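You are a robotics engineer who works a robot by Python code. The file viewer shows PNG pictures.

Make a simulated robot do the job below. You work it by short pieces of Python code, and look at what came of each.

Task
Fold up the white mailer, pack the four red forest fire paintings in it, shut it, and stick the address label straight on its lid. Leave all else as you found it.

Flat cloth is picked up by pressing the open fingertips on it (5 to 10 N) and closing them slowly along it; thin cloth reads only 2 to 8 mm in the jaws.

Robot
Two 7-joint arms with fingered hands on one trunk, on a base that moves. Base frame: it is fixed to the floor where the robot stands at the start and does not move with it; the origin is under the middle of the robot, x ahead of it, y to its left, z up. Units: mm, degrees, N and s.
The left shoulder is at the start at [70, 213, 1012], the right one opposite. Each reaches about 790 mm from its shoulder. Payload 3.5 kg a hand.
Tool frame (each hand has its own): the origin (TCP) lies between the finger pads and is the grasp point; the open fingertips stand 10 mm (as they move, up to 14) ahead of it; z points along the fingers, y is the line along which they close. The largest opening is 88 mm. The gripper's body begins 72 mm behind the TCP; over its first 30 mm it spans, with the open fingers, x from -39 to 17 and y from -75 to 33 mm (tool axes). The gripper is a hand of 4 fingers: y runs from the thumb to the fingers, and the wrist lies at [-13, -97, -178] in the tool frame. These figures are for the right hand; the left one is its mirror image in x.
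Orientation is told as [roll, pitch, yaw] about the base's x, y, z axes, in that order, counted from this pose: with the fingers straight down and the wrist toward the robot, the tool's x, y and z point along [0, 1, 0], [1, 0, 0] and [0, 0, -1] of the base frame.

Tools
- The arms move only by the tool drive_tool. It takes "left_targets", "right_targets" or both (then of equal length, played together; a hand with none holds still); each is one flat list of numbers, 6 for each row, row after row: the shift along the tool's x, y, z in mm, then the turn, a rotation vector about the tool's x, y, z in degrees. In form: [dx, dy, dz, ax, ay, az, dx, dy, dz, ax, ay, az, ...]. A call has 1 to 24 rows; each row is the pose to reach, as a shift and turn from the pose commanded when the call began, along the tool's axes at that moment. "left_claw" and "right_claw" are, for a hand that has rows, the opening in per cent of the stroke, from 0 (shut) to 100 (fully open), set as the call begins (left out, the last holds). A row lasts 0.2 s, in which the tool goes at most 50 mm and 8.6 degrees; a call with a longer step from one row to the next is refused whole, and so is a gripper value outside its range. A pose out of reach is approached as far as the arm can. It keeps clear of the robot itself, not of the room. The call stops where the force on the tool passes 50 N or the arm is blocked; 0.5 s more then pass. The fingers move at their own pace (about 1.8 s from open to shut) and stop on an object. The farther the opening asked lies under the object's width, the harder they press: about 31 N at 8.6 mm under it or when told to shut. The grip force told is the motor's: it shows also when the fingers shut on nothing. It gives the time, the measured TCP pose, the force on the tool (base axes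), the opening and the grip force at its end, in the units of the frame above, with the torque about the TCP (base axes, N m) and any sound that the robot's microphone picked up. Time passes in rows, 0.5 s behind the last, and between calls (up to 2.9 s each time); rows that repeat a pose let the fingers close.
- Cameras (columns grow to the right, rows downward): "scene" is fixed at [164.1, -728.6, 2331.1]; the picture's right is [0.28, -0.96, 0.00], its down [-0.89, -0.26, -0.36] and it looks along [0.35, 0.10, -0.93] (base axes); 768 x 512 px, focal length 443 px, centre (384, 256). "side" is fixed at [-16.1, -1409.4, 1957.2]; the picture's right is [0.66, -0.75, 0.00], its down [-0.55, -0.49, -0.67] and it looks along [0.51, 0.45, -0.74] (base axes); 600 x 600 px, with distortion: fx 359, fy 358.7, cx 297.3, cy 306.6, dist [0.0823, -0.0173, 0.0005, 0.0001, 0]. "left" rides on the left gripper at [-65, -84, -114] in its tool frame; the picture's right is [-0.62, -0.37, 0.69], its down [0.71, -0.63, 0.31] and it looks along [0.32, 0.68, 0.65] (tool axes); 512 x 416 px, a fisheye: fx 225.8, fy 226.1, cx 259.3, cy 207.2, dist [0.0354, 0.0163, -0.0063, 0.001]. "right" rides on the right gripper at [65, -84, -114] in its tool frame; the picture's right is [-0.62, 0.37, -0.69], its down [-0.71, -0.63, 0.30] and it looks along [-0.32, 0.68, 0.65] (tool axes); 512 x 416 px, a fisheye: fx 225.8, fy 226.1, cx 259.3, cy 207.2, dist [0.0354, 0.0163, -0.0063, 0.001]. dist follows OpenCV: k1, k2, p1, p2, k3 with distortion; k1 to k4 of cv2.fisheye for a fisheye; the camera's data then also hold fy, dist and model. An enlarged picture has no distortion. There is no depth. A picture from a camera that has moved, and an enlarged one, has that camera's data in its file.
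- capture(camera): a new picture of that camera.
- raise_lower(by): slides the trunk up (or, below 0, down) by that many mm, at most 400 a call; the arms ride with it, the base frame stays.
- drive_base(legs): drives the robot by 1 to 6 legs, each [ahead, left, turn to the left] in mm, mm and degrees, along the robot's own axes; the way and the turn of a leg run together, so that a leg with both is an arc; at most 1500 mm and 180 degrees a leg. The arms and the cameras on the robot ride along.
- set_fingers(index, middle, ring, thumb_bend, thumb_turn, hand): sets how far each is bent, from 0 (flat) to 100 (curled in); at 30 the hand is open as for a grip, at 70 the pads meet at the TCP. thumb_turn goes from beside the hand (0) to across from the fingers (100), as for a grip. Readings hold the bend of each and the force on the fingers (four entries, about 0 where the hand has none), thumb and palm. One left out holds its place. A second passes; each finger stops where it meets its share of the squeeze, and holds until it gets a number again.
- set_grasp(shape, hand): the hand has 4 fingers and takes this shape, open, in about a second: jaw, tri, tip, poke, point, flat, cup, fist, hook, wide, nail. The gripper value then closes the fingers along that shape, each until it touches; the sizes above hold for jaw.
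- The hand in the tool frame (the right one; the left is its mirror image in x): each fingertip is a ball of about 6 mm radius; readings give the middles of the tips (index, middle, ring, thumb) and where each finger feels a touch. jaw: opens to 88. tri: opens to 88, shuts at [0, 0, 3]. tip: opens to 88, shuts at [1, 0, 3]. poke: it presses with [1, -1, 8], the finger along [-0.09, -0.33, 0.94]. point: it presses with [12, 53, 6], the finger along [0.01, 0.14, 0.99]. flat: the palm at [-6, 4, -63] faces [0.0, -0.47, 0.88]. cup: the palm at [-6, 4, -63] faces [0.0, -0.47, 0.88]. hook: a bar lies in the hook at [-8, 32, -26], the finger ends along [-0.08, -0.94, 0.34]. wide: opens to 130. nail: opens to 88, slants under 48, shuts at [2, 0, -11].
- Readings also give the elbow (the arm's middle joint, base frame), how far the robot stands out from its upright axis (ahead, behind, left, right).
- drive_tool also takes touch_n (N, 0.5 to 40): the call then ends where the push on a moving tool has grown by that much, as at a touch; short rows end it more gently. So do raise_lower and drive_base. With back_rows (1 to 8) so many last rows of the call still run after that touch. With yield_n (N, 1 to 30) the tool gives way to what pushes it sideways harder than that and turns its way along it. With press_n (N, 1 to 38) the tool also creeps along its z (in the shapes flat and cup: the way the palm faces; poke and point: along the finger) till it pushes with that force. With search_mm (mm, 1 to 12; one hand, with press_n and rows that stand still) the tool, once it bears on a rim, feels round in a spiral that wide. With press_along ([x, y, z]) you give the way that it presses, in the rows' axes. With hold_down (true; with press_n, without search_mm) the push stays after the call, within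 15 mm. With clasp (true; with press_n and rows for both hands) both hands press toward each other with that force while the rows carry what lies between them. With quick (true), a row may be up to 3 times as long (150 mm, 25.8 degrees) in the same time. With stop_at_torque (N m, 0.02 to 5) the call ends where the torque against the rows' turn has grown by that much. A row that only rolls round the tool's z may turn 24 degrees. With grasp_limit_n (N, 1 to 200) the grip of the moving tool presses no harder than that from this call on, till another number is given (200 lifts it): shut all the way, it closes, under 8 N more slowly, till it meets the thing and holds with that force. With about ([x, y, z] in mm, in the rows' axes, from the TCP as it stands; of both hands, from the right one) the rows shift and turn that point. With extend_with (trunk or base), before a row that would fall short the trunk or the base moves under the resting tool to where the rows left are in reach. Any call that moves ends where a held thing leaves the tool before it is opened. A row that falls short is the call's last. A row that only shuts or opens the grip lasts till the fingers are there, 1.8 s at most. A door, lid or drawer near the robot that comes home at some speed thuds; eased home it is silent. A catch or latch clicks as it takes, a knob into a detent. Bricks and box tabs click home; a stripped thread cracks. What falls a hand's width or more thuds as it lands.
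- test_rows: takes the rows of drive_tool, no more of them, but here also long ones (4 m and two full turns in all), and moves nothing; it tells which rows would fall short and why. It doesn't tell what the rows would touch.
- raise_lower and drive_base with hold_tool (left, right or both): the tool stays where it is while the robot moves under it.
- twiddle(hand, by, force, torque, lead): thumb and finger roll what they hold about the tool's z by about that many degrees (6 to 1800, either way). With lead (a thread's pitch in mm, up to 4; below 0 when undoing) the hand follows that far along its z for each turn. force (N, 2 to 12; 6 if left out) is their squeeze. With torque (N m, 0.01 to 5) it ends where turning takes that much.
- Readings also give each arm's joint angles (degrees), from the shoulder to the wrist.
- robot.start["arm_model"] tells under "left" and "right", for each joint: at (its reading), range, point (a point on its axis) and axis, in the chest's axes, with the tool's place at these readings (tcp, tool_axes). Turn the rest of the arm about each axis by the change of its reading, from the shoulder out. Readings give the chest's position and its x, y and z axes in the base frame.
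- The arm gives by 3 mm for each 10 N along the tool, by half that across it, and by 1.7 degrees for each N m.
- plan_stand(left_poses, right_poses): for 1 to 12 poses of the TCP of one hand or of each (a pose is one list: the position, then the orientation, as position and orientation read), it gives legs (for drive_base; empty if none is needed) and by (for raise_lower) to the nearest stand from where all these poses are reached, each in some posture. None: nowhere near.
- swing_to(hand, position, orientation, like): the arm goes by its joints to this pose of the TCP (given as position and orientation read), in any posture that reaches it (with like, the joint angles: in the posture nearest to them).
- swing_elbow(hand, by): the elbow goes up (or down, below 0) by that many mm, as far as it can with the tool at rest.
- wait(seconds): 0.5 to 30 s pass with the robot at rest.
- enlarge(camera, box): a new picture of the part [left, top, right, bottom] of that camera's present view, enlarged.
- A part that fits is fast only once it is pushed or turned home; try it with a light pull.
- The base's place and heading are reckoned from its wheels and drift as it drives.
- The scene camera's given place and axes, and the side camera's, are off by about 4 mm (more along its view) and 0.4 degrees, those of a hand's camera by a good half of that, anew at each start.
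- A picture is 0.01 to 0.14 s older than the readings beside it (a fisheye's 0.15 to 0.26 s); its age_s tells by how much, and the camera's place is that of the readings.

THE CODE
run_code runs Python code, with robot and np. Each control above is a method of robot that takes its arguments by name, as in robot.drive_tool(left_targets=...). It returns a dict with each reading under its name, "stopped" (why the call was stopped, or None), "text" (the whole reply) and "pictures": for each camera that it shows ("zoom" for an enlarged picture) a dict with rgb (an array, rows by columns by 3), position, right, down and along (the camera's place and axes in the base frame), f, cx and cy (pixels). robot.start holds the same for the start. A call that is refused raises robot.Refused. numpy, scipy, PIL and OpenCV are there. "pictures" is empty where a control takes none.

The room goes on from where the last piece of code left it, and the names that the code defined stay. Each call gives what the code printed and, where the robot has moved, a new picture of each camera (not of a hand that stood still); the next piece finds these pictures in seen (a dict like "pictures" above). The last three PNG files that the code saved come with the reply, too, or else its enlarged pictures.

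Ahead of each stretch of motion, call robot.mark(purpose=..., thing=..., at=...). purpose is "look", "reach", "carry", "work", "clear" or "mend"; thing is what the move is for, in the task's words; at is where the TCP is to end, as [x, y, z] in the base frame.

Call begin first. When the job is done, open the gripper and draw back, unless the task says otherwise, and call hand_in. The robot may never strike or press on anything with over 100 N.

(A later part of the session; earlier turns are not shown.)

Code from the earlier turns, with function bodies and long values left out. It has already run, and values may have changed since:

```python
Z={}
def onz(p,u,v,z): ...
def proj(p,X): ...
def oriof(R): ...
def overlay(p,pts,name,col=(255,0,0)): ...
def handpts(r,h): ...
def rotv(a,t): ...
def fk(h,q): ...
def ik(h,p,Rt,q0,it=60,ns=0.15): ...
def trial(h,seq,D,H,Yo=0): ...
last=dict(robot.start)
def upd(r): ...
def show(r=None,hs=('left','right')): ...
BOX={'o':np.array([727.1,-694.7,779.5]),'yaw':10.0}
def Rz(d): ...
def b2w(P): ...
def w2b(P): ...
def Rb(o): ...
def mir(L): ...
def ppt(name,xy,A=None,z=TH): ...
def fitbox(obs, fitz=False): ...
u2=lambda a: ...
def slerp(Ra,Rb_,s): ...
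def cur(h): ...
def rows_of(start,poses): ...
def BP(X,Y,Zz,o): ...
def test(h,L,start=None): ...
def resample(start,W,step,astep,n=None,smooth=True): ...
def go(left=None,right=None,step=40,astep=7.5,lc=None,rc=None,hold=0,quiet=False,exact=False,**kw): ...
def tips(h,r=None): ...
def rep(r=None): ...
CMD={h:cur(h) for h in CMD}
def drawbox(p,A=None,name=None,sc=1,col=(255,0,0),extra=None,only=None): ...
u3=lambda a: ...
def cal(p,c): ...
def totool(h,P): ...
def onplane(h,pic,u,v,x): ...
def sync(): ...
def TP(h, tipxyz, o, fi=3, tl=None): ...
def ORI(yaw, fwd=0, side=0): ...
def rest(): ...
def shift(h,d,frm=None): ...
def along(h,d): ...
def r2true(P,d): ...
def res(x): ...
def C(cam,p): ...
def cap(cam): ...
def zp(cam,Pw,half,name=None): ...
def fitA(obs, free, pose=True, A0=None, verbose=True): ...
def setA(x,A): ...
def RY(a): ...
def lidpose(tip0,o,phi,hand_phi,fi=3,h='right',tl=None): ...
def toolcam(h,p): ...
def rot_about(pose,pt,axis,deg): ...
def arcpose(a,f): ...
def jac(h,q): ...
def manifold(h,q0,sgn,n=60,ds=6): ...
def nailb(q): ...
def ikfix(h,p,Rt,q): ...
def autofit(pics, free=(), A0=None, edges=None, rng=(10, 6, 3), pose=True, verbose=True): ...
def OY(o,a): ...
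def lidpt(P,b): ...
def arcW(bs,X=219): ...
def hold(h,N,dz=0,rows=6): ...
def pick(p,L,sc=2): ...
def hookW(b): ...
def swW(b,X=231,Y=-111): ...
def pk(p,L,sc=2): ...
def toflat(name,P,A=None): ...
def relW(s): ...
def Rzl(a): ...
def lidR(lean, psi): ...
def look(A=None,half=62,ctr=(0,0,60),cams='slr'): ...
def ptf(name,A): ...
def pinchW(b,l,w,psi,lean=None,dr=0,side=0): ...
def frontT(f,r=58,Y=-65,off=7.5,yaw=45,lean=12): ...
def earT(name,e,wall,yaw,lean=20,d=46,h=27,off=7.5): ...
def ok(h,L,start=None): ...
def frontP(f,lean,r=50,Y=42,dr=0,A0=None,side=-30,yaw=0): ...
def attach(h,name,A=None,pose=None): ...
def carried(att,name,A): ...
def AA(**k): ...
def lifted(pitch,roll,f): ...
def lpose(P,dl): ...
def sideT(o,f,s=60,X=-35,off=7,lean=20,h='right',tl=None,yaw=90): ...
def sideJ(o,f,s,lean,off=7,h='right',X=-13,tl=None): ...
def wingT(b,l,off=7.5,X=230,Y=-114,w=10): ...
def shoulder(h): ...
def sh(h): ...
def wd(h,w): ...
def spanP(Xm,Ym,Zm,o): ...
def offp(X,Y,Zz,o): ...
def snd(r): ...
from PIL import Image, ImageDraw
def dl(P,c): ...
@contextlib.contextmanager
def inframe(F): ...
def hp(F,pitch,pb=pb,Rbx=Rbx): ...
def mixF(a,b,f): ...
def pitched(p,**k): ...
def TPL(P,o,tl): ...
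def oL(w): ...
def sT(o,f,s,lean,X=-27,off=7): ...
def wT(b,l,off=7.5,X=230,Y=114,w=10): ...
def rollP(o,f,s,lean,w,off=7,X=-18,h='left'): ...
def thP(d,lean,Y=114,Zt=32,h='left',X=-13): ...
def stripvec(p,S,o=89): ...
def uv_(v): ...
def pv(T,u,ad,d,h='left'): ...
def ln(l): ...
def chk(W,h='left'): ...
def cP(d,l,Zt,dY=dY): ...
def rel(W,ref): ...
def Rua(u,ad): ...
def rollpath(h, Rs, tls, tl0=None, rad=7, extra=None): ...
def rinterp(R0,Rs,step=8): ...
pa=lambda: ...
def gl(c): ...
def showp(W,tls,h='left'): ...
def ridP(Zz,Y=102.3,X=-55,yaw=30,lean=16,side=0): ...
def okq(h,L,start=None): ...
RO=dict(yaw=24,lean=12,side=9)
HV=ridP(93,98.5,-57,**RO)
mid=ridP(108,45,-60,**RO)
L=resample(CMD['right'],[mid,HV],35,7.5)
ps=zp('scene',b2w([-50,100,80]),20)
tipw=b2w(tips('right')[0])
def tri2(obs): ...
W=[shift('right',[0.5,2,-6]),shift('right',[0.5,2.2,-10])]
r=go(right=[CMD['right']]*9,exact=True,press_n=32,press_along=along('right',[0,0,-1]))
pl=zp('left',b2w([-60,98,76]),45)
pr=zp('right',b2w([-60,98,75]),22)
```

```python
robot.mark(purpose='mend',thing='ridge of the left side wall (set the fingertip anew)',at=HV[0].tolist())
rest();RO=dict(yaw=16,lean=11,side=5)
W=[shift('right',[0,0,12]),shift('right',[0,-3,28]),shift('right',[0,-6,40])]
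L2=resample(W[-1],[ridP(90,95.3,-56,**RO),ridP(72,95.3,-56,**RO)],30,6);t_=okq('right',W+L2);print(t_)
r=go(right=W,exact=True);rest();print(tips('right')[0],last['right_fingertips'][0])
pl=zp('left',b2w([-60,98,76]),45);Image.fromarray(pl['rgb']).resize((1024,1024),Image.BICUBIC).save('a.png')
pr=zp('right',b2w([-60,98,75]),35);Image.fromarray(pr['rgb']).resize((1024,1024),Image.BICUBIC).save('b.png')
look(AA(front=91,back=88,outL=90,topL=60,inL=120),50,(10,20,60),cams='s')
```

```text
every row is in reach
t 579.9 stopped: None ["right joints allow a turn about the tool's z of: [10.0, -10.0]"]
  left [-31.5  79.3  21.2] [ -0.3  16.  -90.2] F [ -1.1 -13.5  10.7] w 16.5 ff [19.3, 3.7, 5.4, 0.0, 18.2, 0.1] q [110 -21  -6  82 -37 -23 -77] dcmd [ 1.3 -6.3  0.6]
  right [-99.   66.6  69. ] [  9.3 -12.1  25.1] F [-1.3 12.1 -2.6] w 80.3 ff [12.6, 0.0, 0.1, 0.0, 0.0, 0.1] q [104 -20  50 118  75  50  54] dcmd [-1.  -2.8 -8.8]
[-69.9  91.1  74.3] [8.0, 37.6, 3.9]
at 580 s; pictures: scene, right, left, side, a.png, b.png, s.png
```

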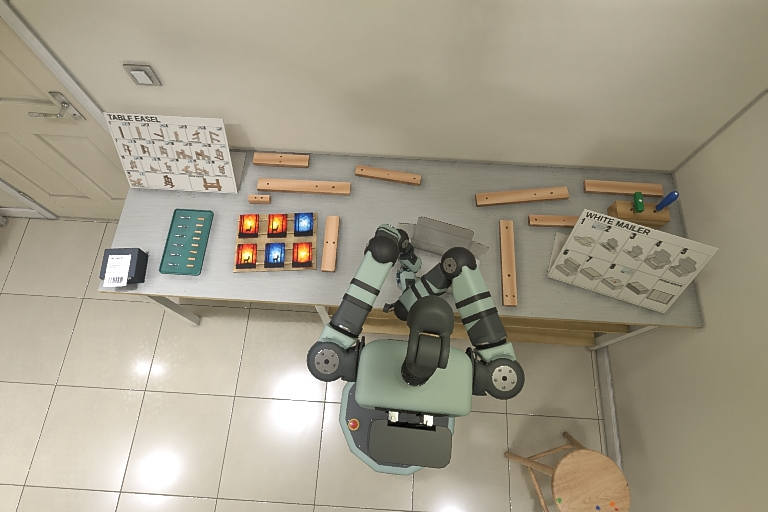

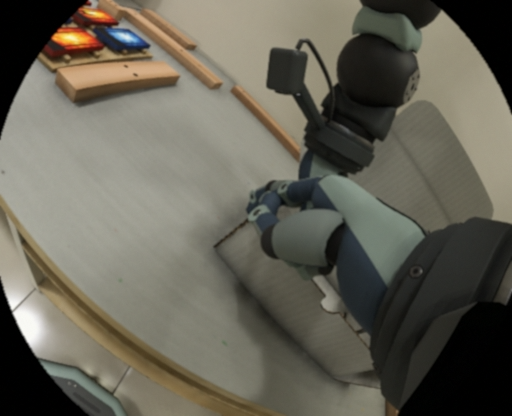

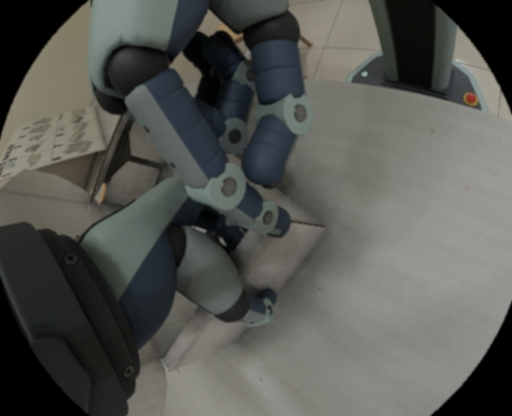

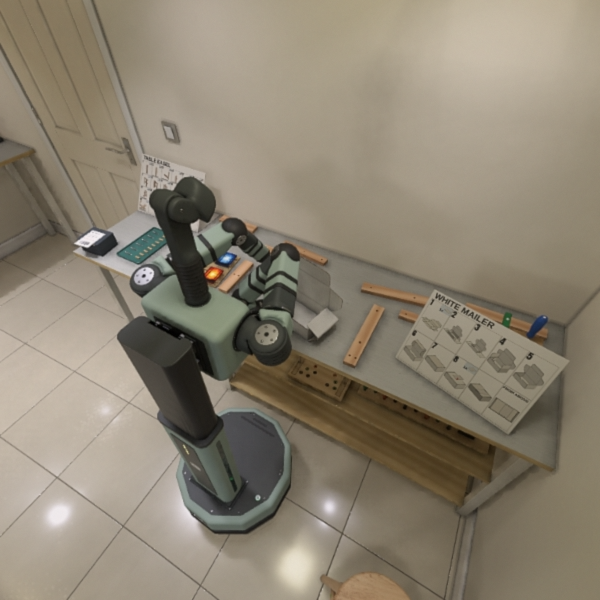

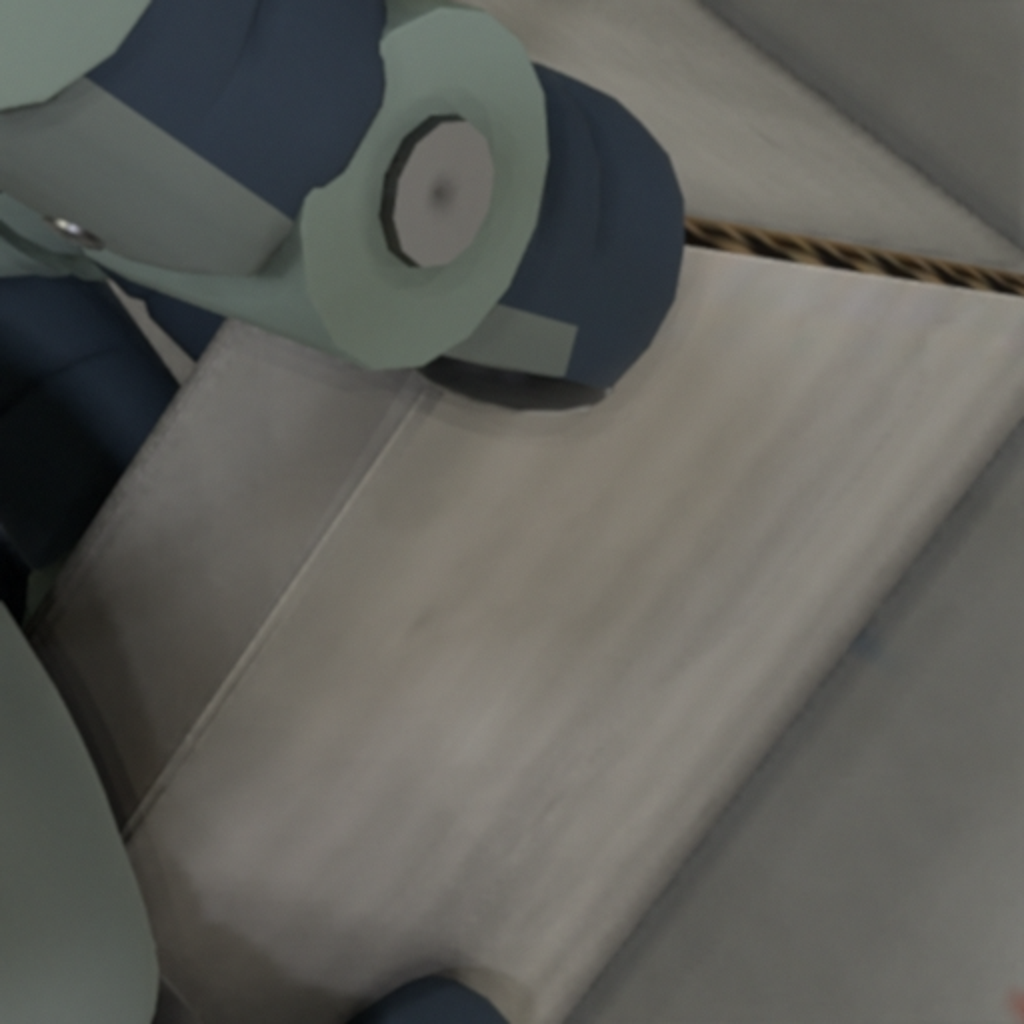

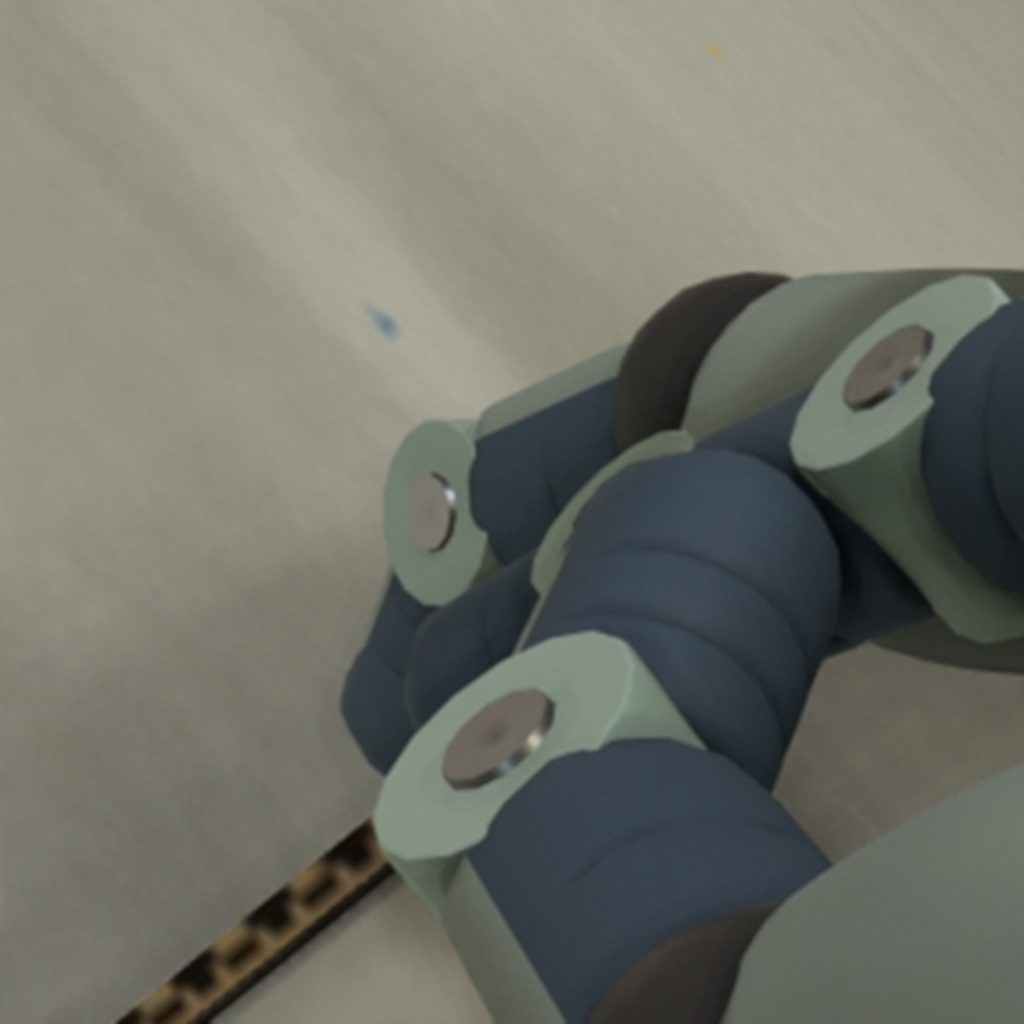

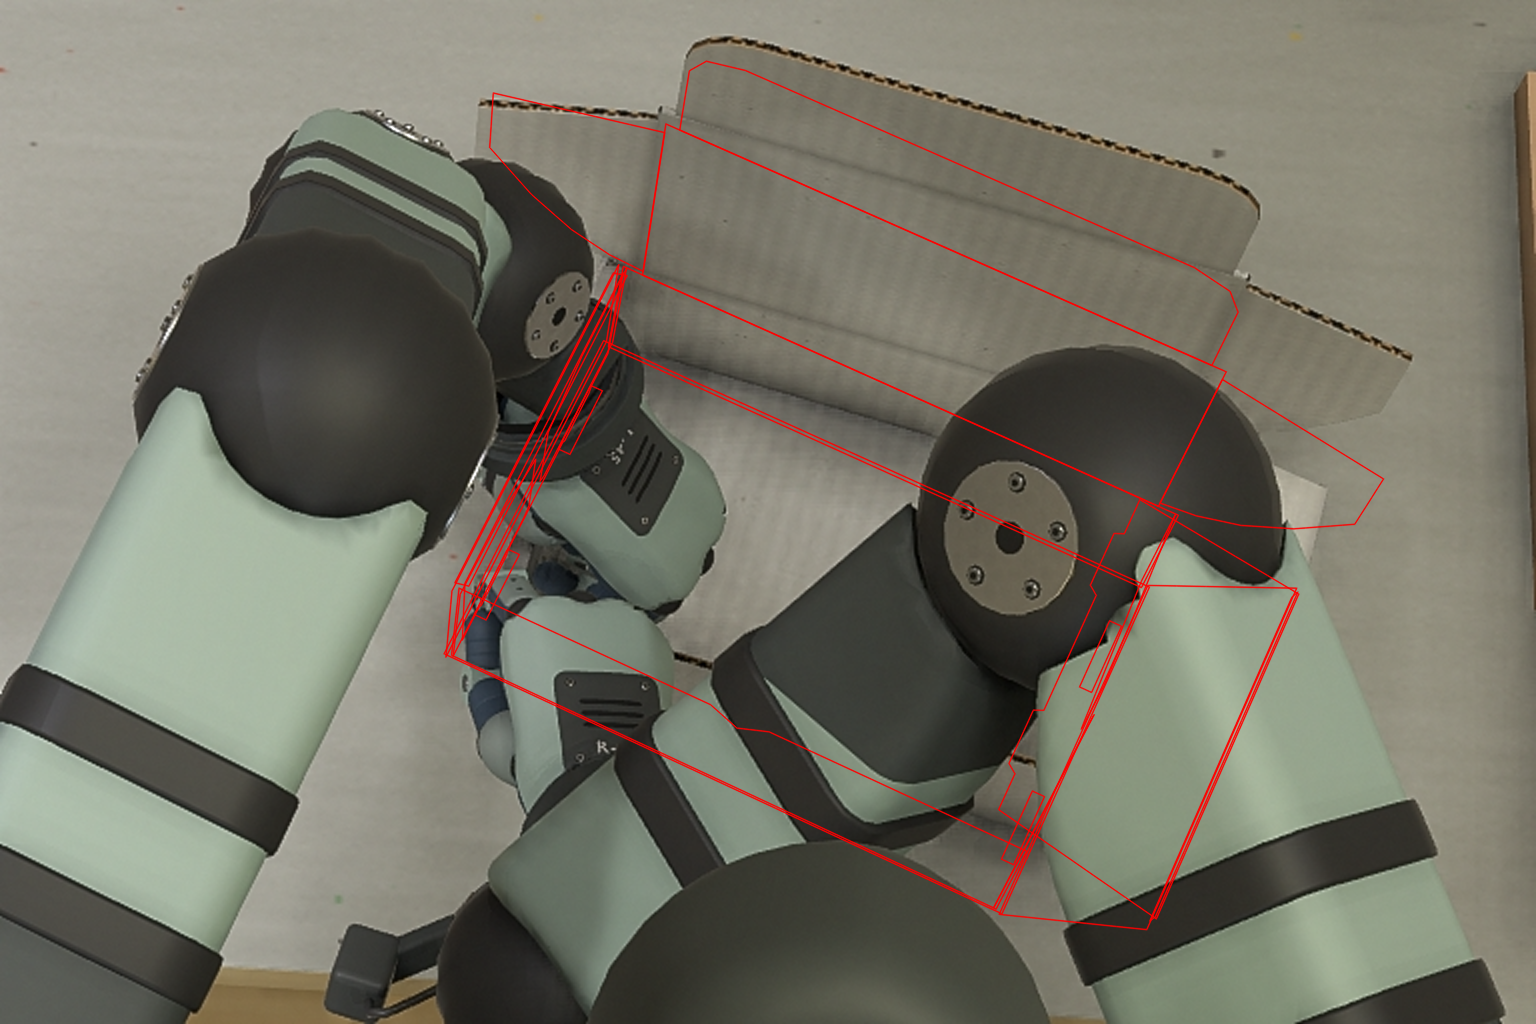

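```python
W=[shift('right',[0,6,2]),shift('right',[0,10,8]),shift('right',[0,9,18]),shift('right',[0,5,25])]
assert ok('right',W)
r=go(right=W,exact=True);rest();print(tips('right')[0],last['right_fingertips'],last['right_bend'],last['left_touch'],last['left_torque'],last['left_bend'])
pl=zp('left',b2w([-60,98,76]),45);Image.fromarray(pl['rgb']).resize((1024,1024),Image.BICUBIC).save('a.png')
pr=zp('right',b2w([-60,98,75]),35);Image.fromarray(pr['rgb']).resize((1024,1024),Image.BICUBIC).save('b.png')
look(AA(front=91,back=88,outL=90,topL=60,inL=120),50,(10,20,60),cams='s')
```

```text
t 581.7 stopped: None ["right joints allow a turn about the tool's z of: [10.0, -10.0]"]
  left [-30.3  84.   20.2] [ -0.2  16.1 -90.6] F [ 0.6 -4.2 10.2] w 12.2 ff [9.8, 2.5, 5.8, 0.0, 17.5, 0.1] q [109 -20  -6  82 -37 -24 -78] dcmd [1.3 4.4 0.1]
  right [-98.7  68.3  94.2] [  9.  -12.2  24.1] F [ 0.1  0.3 -0.6] w 80.3 ff [0.1, 0.0, 0.0, 0.0, 0.0, 0.0] q [108 -19  54 121  77  45  56] dcmd [ 1.3 -4.2  0.2]
[-56.4 101.2 107.7] [[11.3, 53.3, -0.5], [-7.8, -5.6, -48.5], [-20.9, -8.3, -53.5], [15.1, 25.8, -23.2]] [29.0, 100.0, 100.0, 98.0, 87.0] [[-7.0, -8.6, -2.5], [4.1, -17.0, -26.2], [23.0, -13.5, -10.7], [6.9, -30.0, -44.1]] [-0.2, -0.05, -0.01] [78.0, 86.0, 79.0, 49.0, 100.0]
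at 582 s; pictures: scene, right, left, side, a.png, b.png, s.png
```

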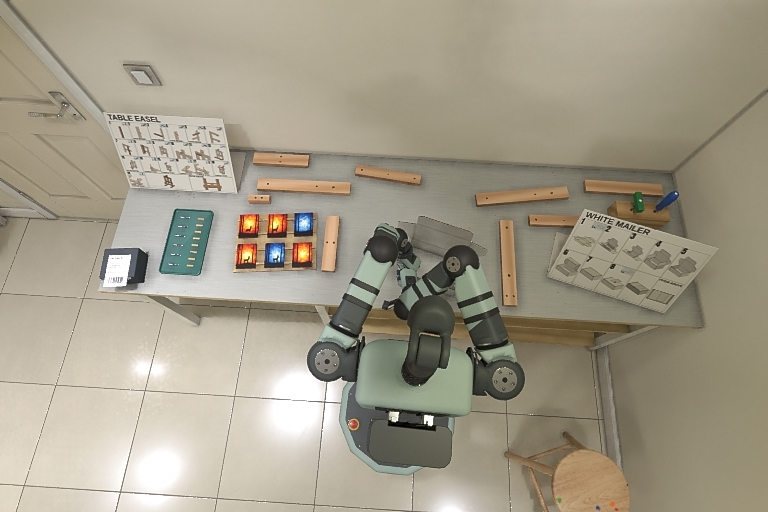

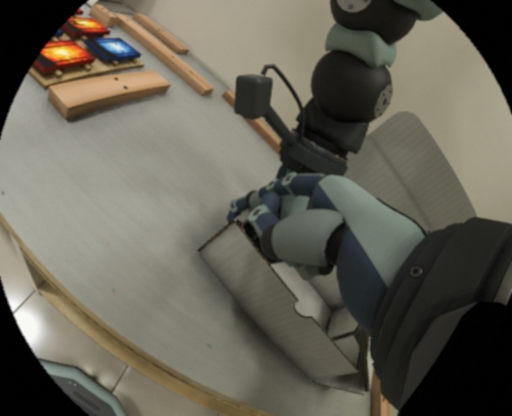

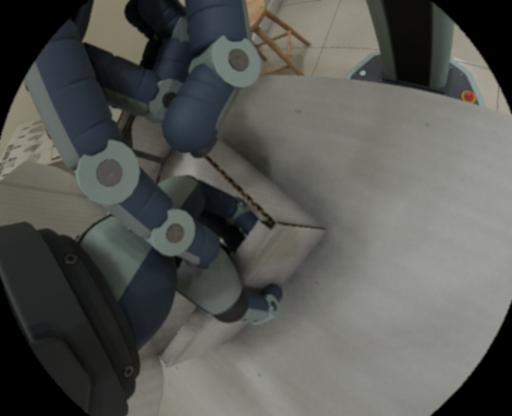

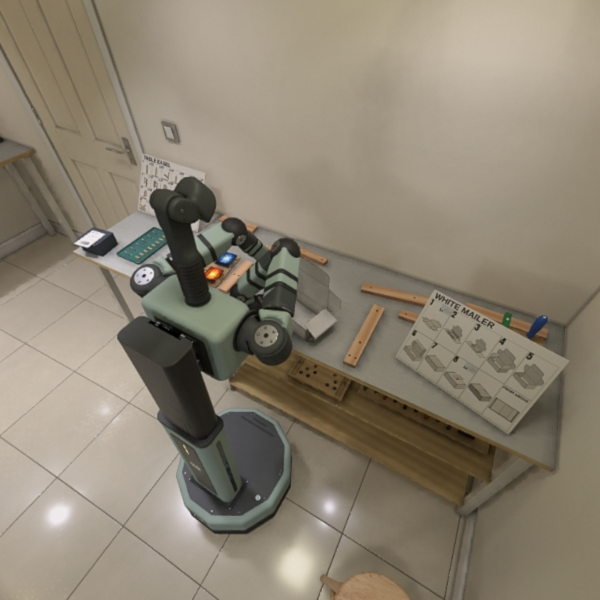

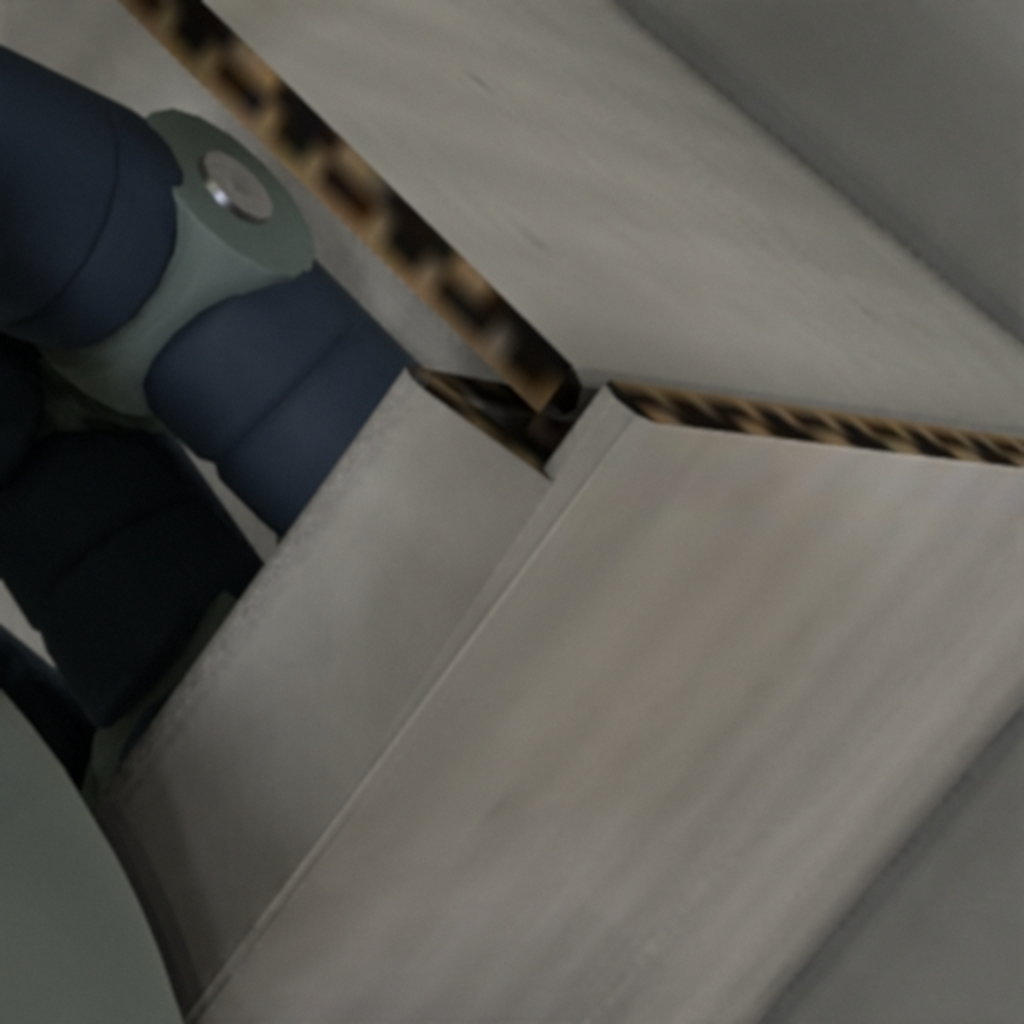

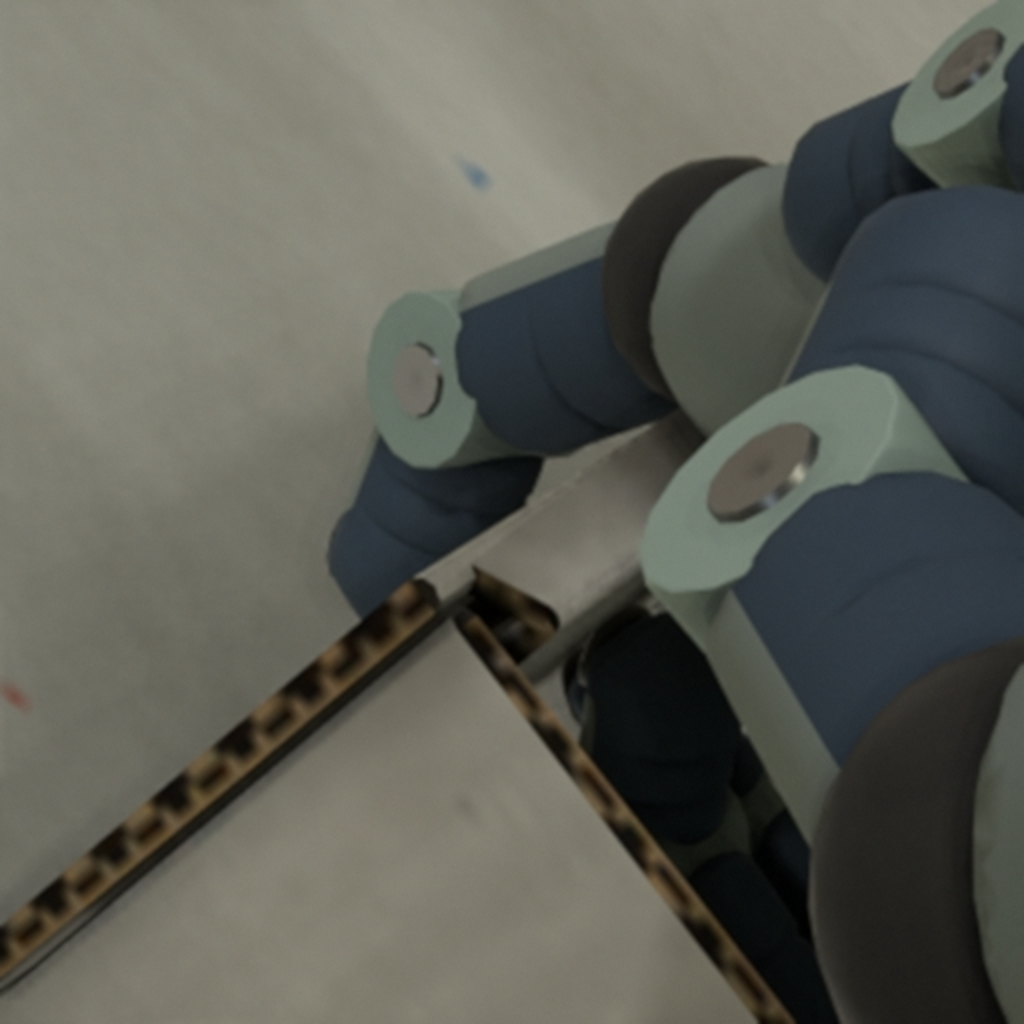

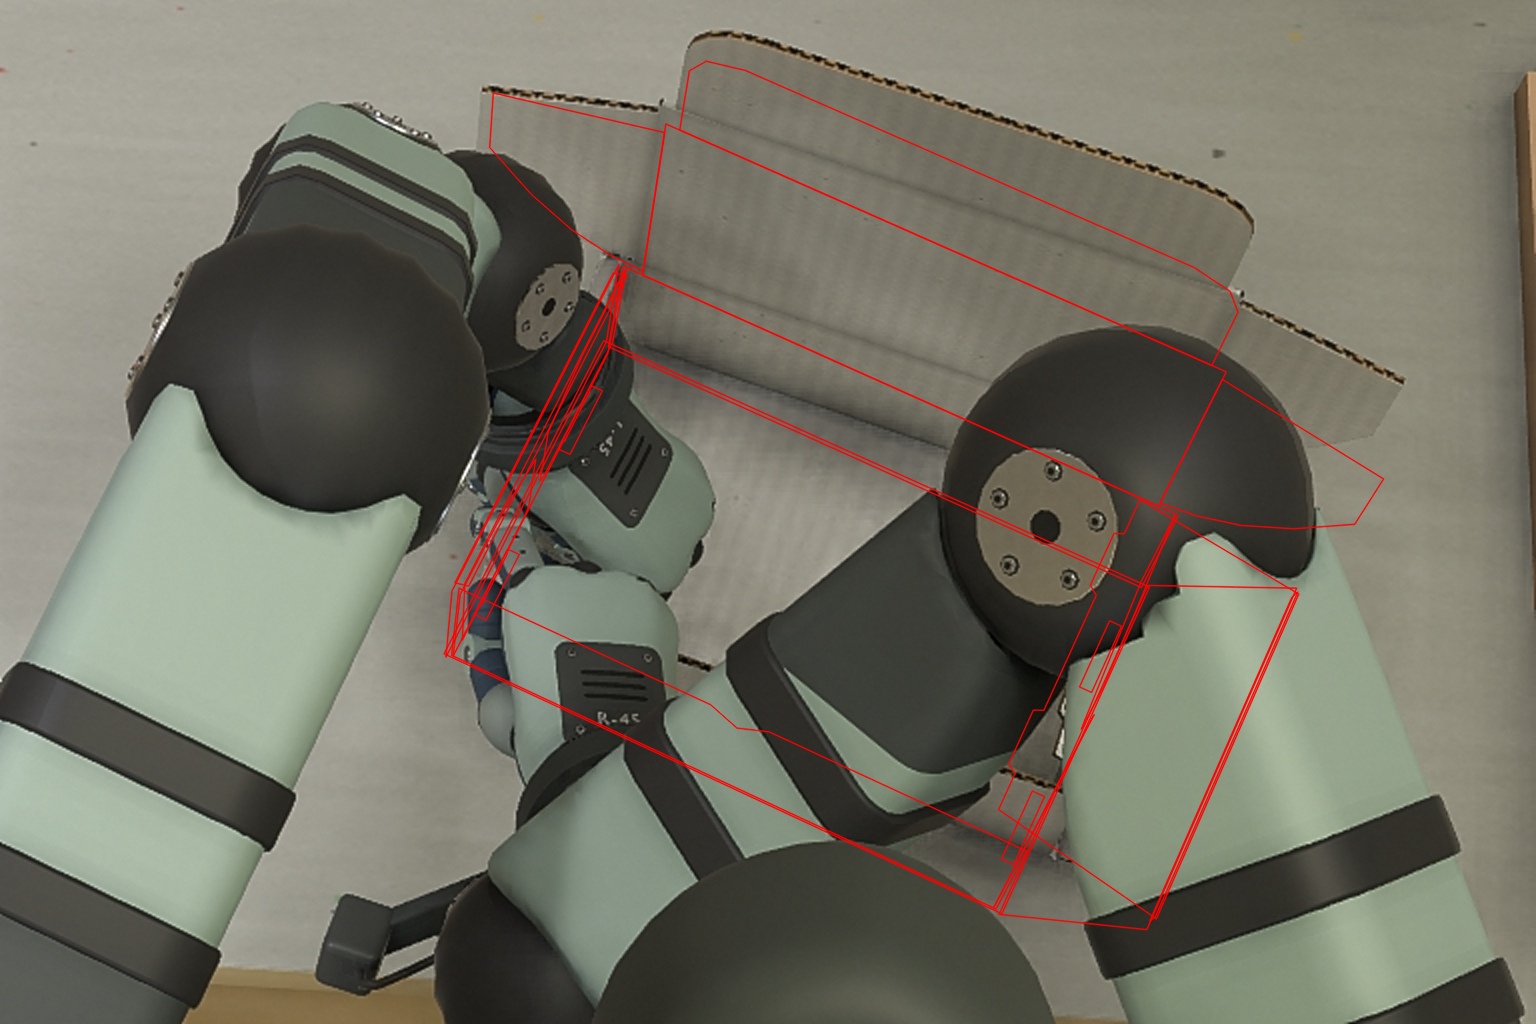

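```python
obs=pk(Z['s'],[(484,88,'wingL',(238,157.2)),(1404,381,'wingR',(238,-157.2)),(1240,293,'lid',(265.7,-97.6)),(662,103,'lid',(265.7,97.6)),(606,259,'outL',(67.5,177.9)),(1057,855,'front',(-67.0,-105))])
x,A=fitA(obs,['back'],A0=AA(outL=90,back=87,lid=3.5,feL=90,beL=90,front=91,topL=60,inL=120,wingL=3))
setA(x,A);rest();rep()
for nm,a_,b_ in (('inner corner',(410,368),(558,620)),('strip outer',(550,478),(474,568)),('outer top',(608,383),(424,578))):
    P_,e_=tri2([(pl,a_[0]/2,a_[1]/2),(pr,b_[0]/2,b_[1]/2)]);print(nm,w2b(P_),e_)
for u_,v_ in ((410,368),(270,555),(110,795)): print(w2b(onz(pl,u_/2,v_/2,799.8+74.1)))
print(tips('right')[0],tips('left'))
look(A,50,(10,20,60),cams='sl')
```

```text
pose [ 737.5 -771.7   -4. ] angles {'back': 86.8} 
res [-0.8  1.3  0.4 -0.   1.1 -0.9 -0.2  0.   1.1 -0.6 -2.   0.3]
t 581.7 stopped: None ["right joints allow a turn about the tool's z of: [10.0, -10.0]"]
  left [-32.6  92.1  19.6] [  0.   16.  -97.2] F [ 0.1 -4.2 10.2] w 12.2 ff [9.8, 2.5, 5.8, 0.0, 17.5, 0.1] q [109 -20  -6  82 -37 -24 -78] dcmd [0. 0. 0.]
  right [-103.4   85.5   94.3] [  9.1 -12.1  17.5] F [ 0.2  0.3 -0.6] w 80.3 ff [0.1, 0.0, 0.0, 0.0, 0.0, 0.0] q [108 -19  54 121  77  45  56] dcmd [0. 0. 0.]
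inner corner [-61.9 101.7  73.2] [1.2, 1.2]
strip outer [-61.6 107.7  70. ] [1.2, 1.2]
outer top [-66.6 108.3  71. ] [1.8, 1.8]
[-61.5 101.1  74.1]
[-51.8 100.7  74.1]
[-39.3 101.   74.1]
[-57.5 111.7 107.7] [[-36.   93.6  29.2]
 [-23.9  92.5  48.1]
 [-11.3  93.6  36.9]
 [-17.9 113.3  30.8]]
at 582 s; pictures: s.png, l.png
```

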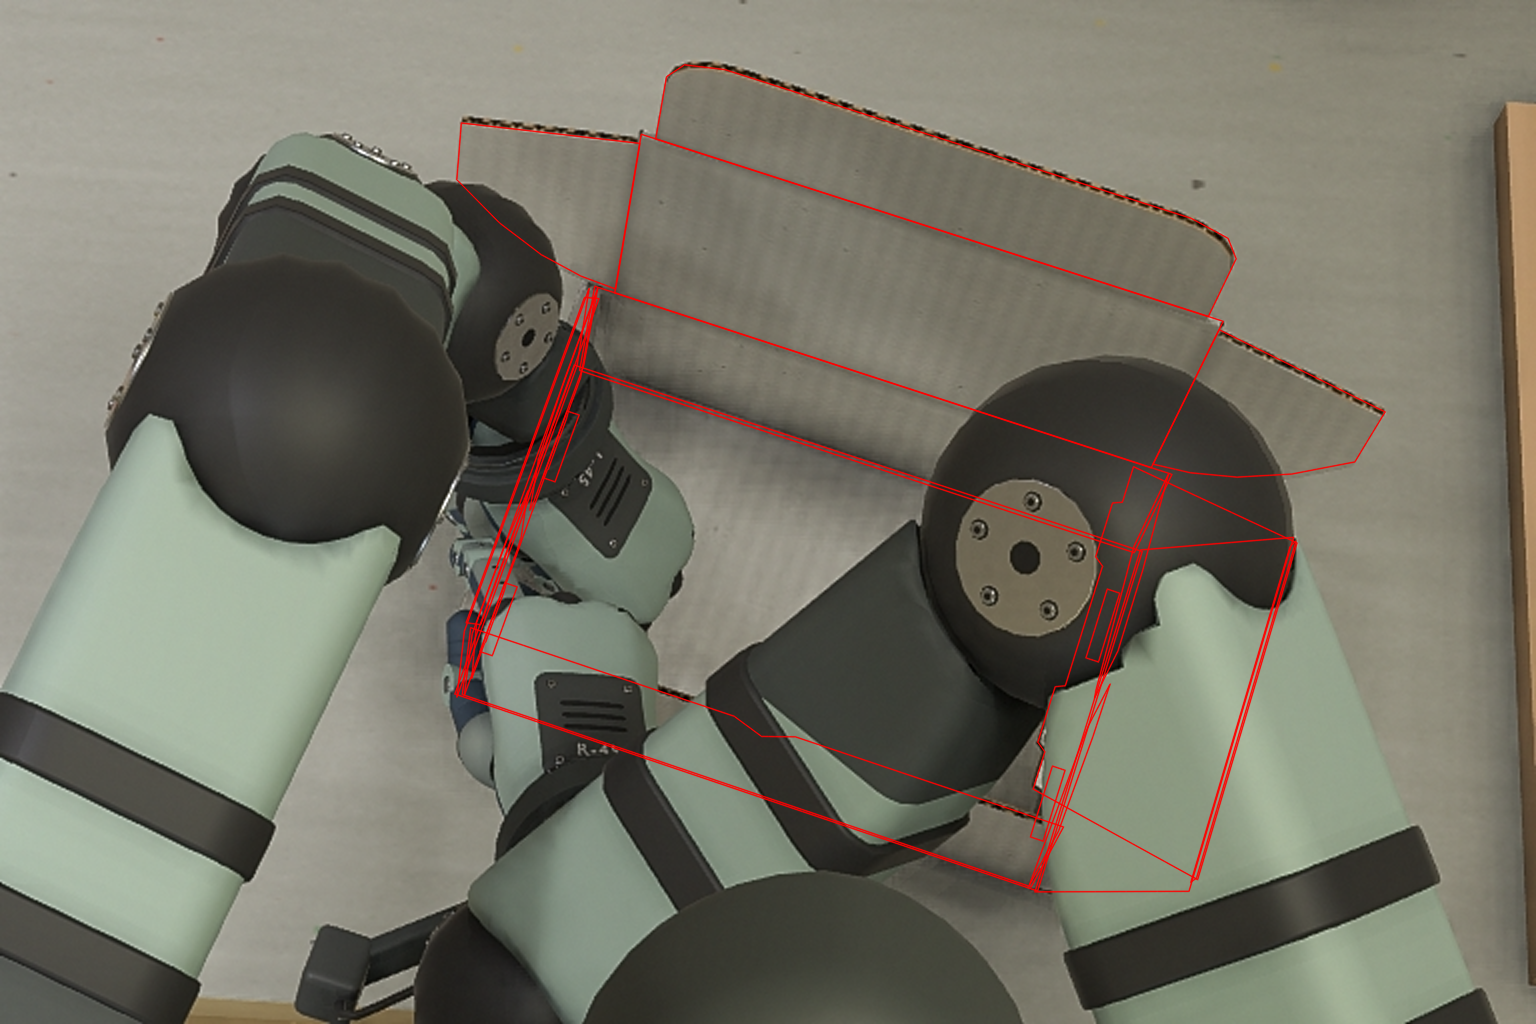

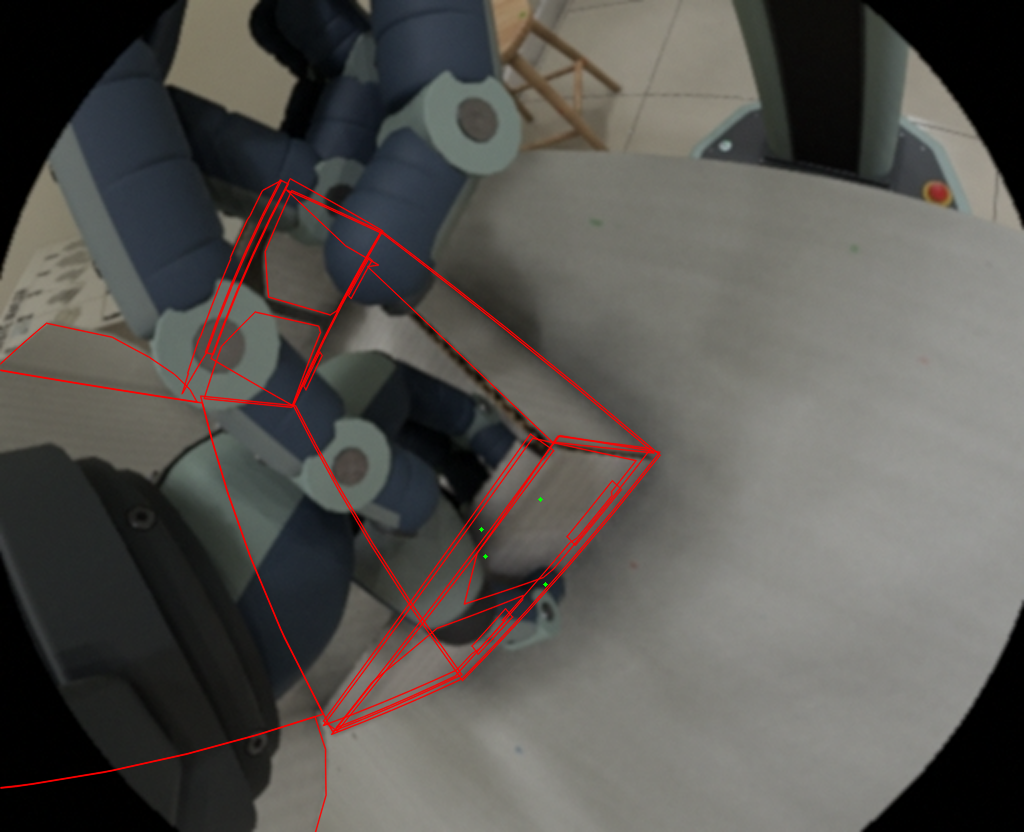

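```python
PT=[11.3,53.5,-0.3];RO=dict(yaw=14,lean=0,side=2)
HV=ridP(87,102,-56,**RO);W=[ridP(99,103,-57,yaw=15,lean=4,side=4),HV]
L=resample(CMD['right'],W,20,5);assert ok('right',L+[ridP(68,102,-56,**RO)])
robot.mark(purpose='reach',thing='ridge of the left side wall',at=HV[0].tolist())
r=go(right=L,left=[shift('left',[0,-2.7*min(1,(k_+1)/2),0]) for k_ in range(len(L))],exact=True);rest();print(tips('right')[0],last['left_torque'])
pl=zp('left',b2w([-58,102,80]),45);Image.fromarray(pl['rgb']).resize((1024,1024),Image.BICUBIC).save('a.png')
pr=zp('right',b2w([-58,102,78]),25);Image.fromarray(pr['rgb']).resize((1024,1024),Image.BICUBIC).save('b.png')
for p_ in (pl,pr): print(proj(p_,b2w(tips('right')[0]))*2)
```

```text
t 582.8 stopped: None ["left joints allow a turn about the tool's z of: [40.0, -30.0]", "right joints allow a turn about the tool's z of: [20.0, -140.0]"]
  left [-33.6  91.4  20.2] [ -0.1  16.1 -96.8] F [-0.1 -0.7 11.4] w 12.0 ff [8.6, 2.1, 5.5, 0.0, 20.1, 0.1] q [109 -19  -4  82 -34 -24 -80] dcmd [-1.   2.   0.6]
  right [-105.1   76.    87. ] [ 1.8 -0.1 14.1] F [0.5 0.2 0. ] w 80.3 ff [0.1, 0.0, 0.1, 0.1, 0.0, 0.0] q [108 -14  58 114  72  28  40] dcmd [ 0.1 -2.1  0.7]
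[-55.8 101.4  87. ] [-0.29, -0.08, 0.07]
[[353.9 531.2]]
[[681.9 443.3]]
at 583 s; pictures: scene, right, side, a.png, b.png
```

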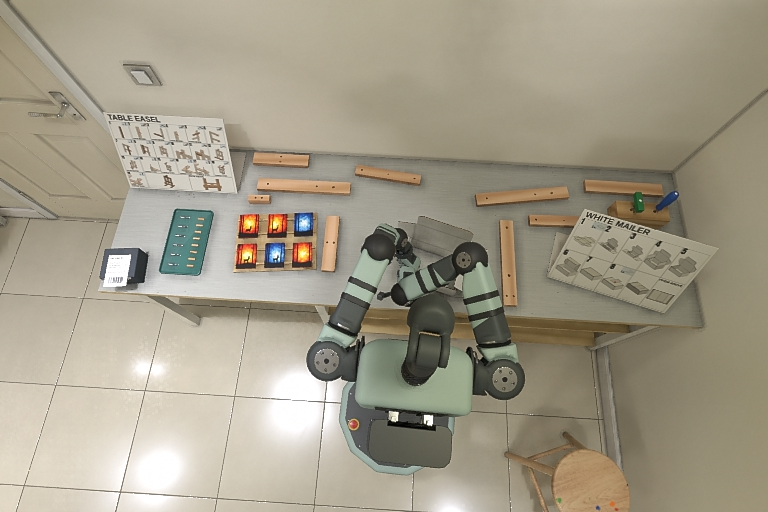

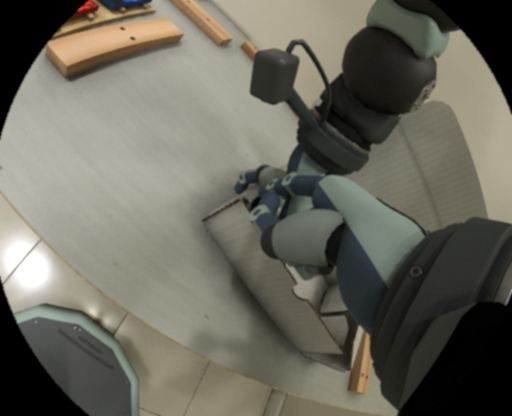

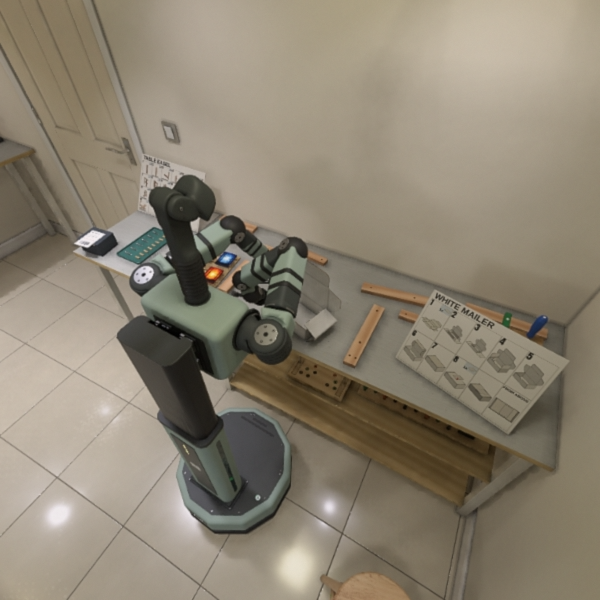

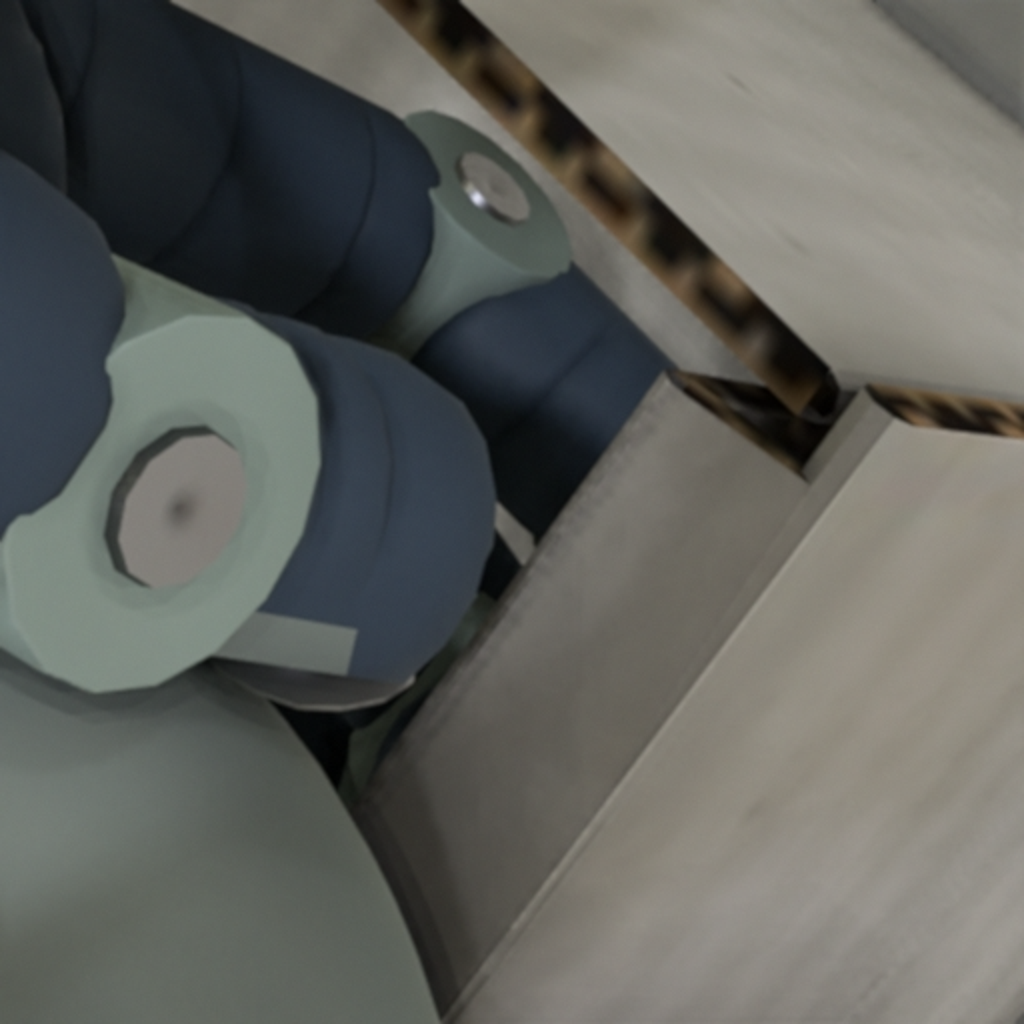

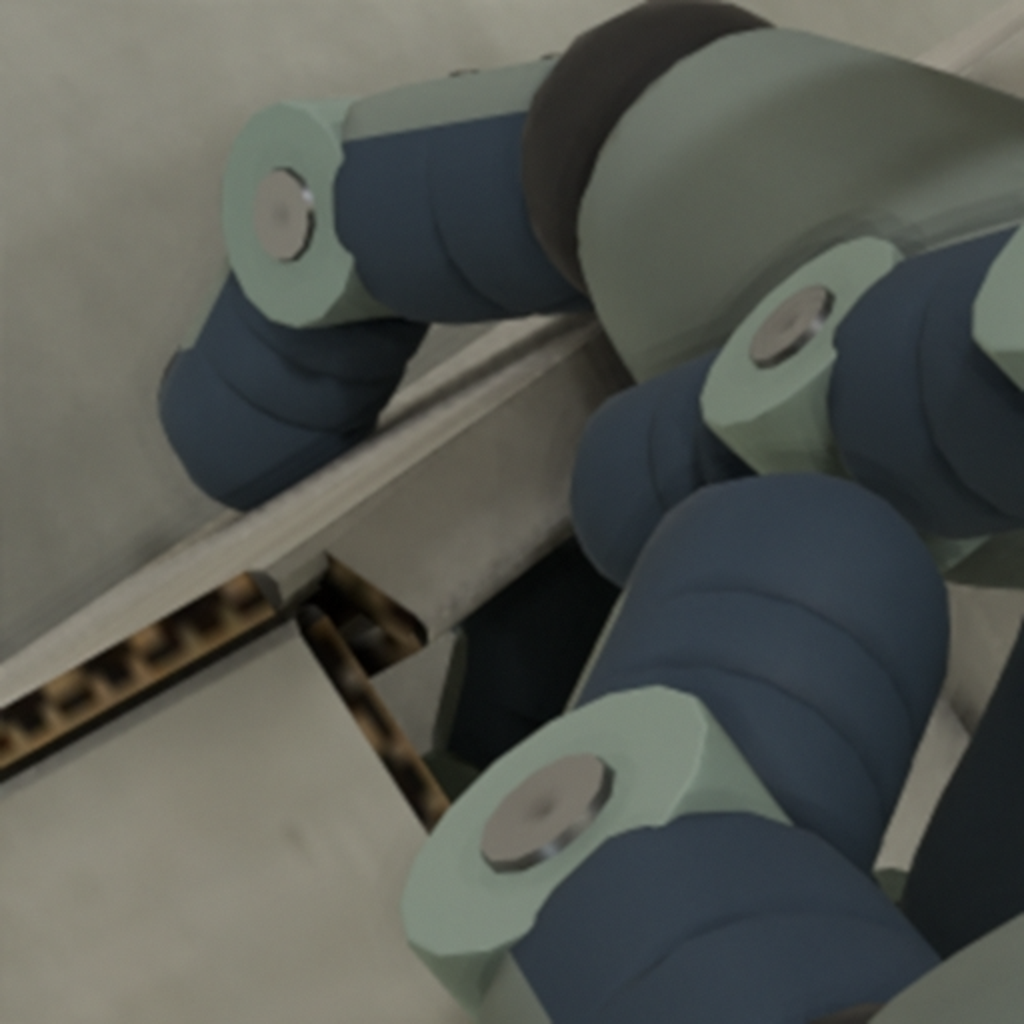

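```python
for nm,a_,b_ in (('inner corner',(667,373),(426,635)),('strip outer',(806,478),(328,555)),('tip',(325,510),(676,490))):
    P_,e_=tri2([(pl,a_[0]/2,a_[1]/2),(pr,b_[0]/2,b_[1]/2)]);print(nm,w2b(P_),e_)
print(tips('right')[0],w2b(pr['position']))
```

```text
inner corner [-62.6  99.6  72.3] [0.2, 0.2]
strip outer [-62.5 105.6  69.4] [0.1, 0.1]
tip [-54.8  99.1  85. ] [0.6, 0.6]
[-55.8 101.4  87. ] [-201.9  116.4  203.3]
at 583 s; pictures: none, as the robot has not moved
```

```python
robot.mark(purpose='work',thing='ridge of the left side wall (press the tabs home)',at=shift('right',[-1,0.3,-12])[0].tolist())
r=go(right=[shift('right',[-0.7,0.3,dz]) for dz in (-4,-6.5,-8,-9.5)],exact=True,touch_n=7)
def nrm(h,i):
    R_=Rz(-BOX['yaw'])@cur(h)[1];t_=last[h+'_touch'][i]
    return None if t_ is None else R_@(np.array(t_)-np.array(last[h+'_fingertips'][i]))
print(tips('right')[0],nrm('right',0),last['right_fingertips'][0],snd(r))
pl=zp('left',b2w([-58,102,76]),45);Image.fromarray(pl['rgb']).resize((1024,1024),Image.BICUBIC).save('a.png')
pr=zp('right',b2w([-58,102,76]),20);Image.fromarray(pr['rgb']).resize((1024,1024),Image.BICUBIC).save('b.png')
```

```text
t 583.8 stopped: None ["right joints allow a turn about the tool's z of: [20.0, -140.0]"]
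  left [-33.6  91.4  20.2] [ -0.1  16.1 -96.8] F [ 0.2  0.8 11.1] w 12.0 ff [8.5, 2.0, 5.3, 0.1, 20.0, 0.0] q [109 -19  -4  82 -34 -24 -80] dcmd [0.6 0.2 0.8]
  right [-105.2   76.8   77.9] [ 1.8 -0.4 14.1] F [ 0.  -0.4  2.9] w 80.3 ff [2.5, 0.0, 0.0, 0.1, 0.0, 0.0] q [106 -14  58 113  72  30  40] dcmd [ 0.3 -1.   1.2]
[-56.4 100.3  79.5] [ 1.6  1.6 -5.1] [11.0, 53.0, -0.9] []
at 584 s; pictures: scene, right, side, a.png, b.png
```

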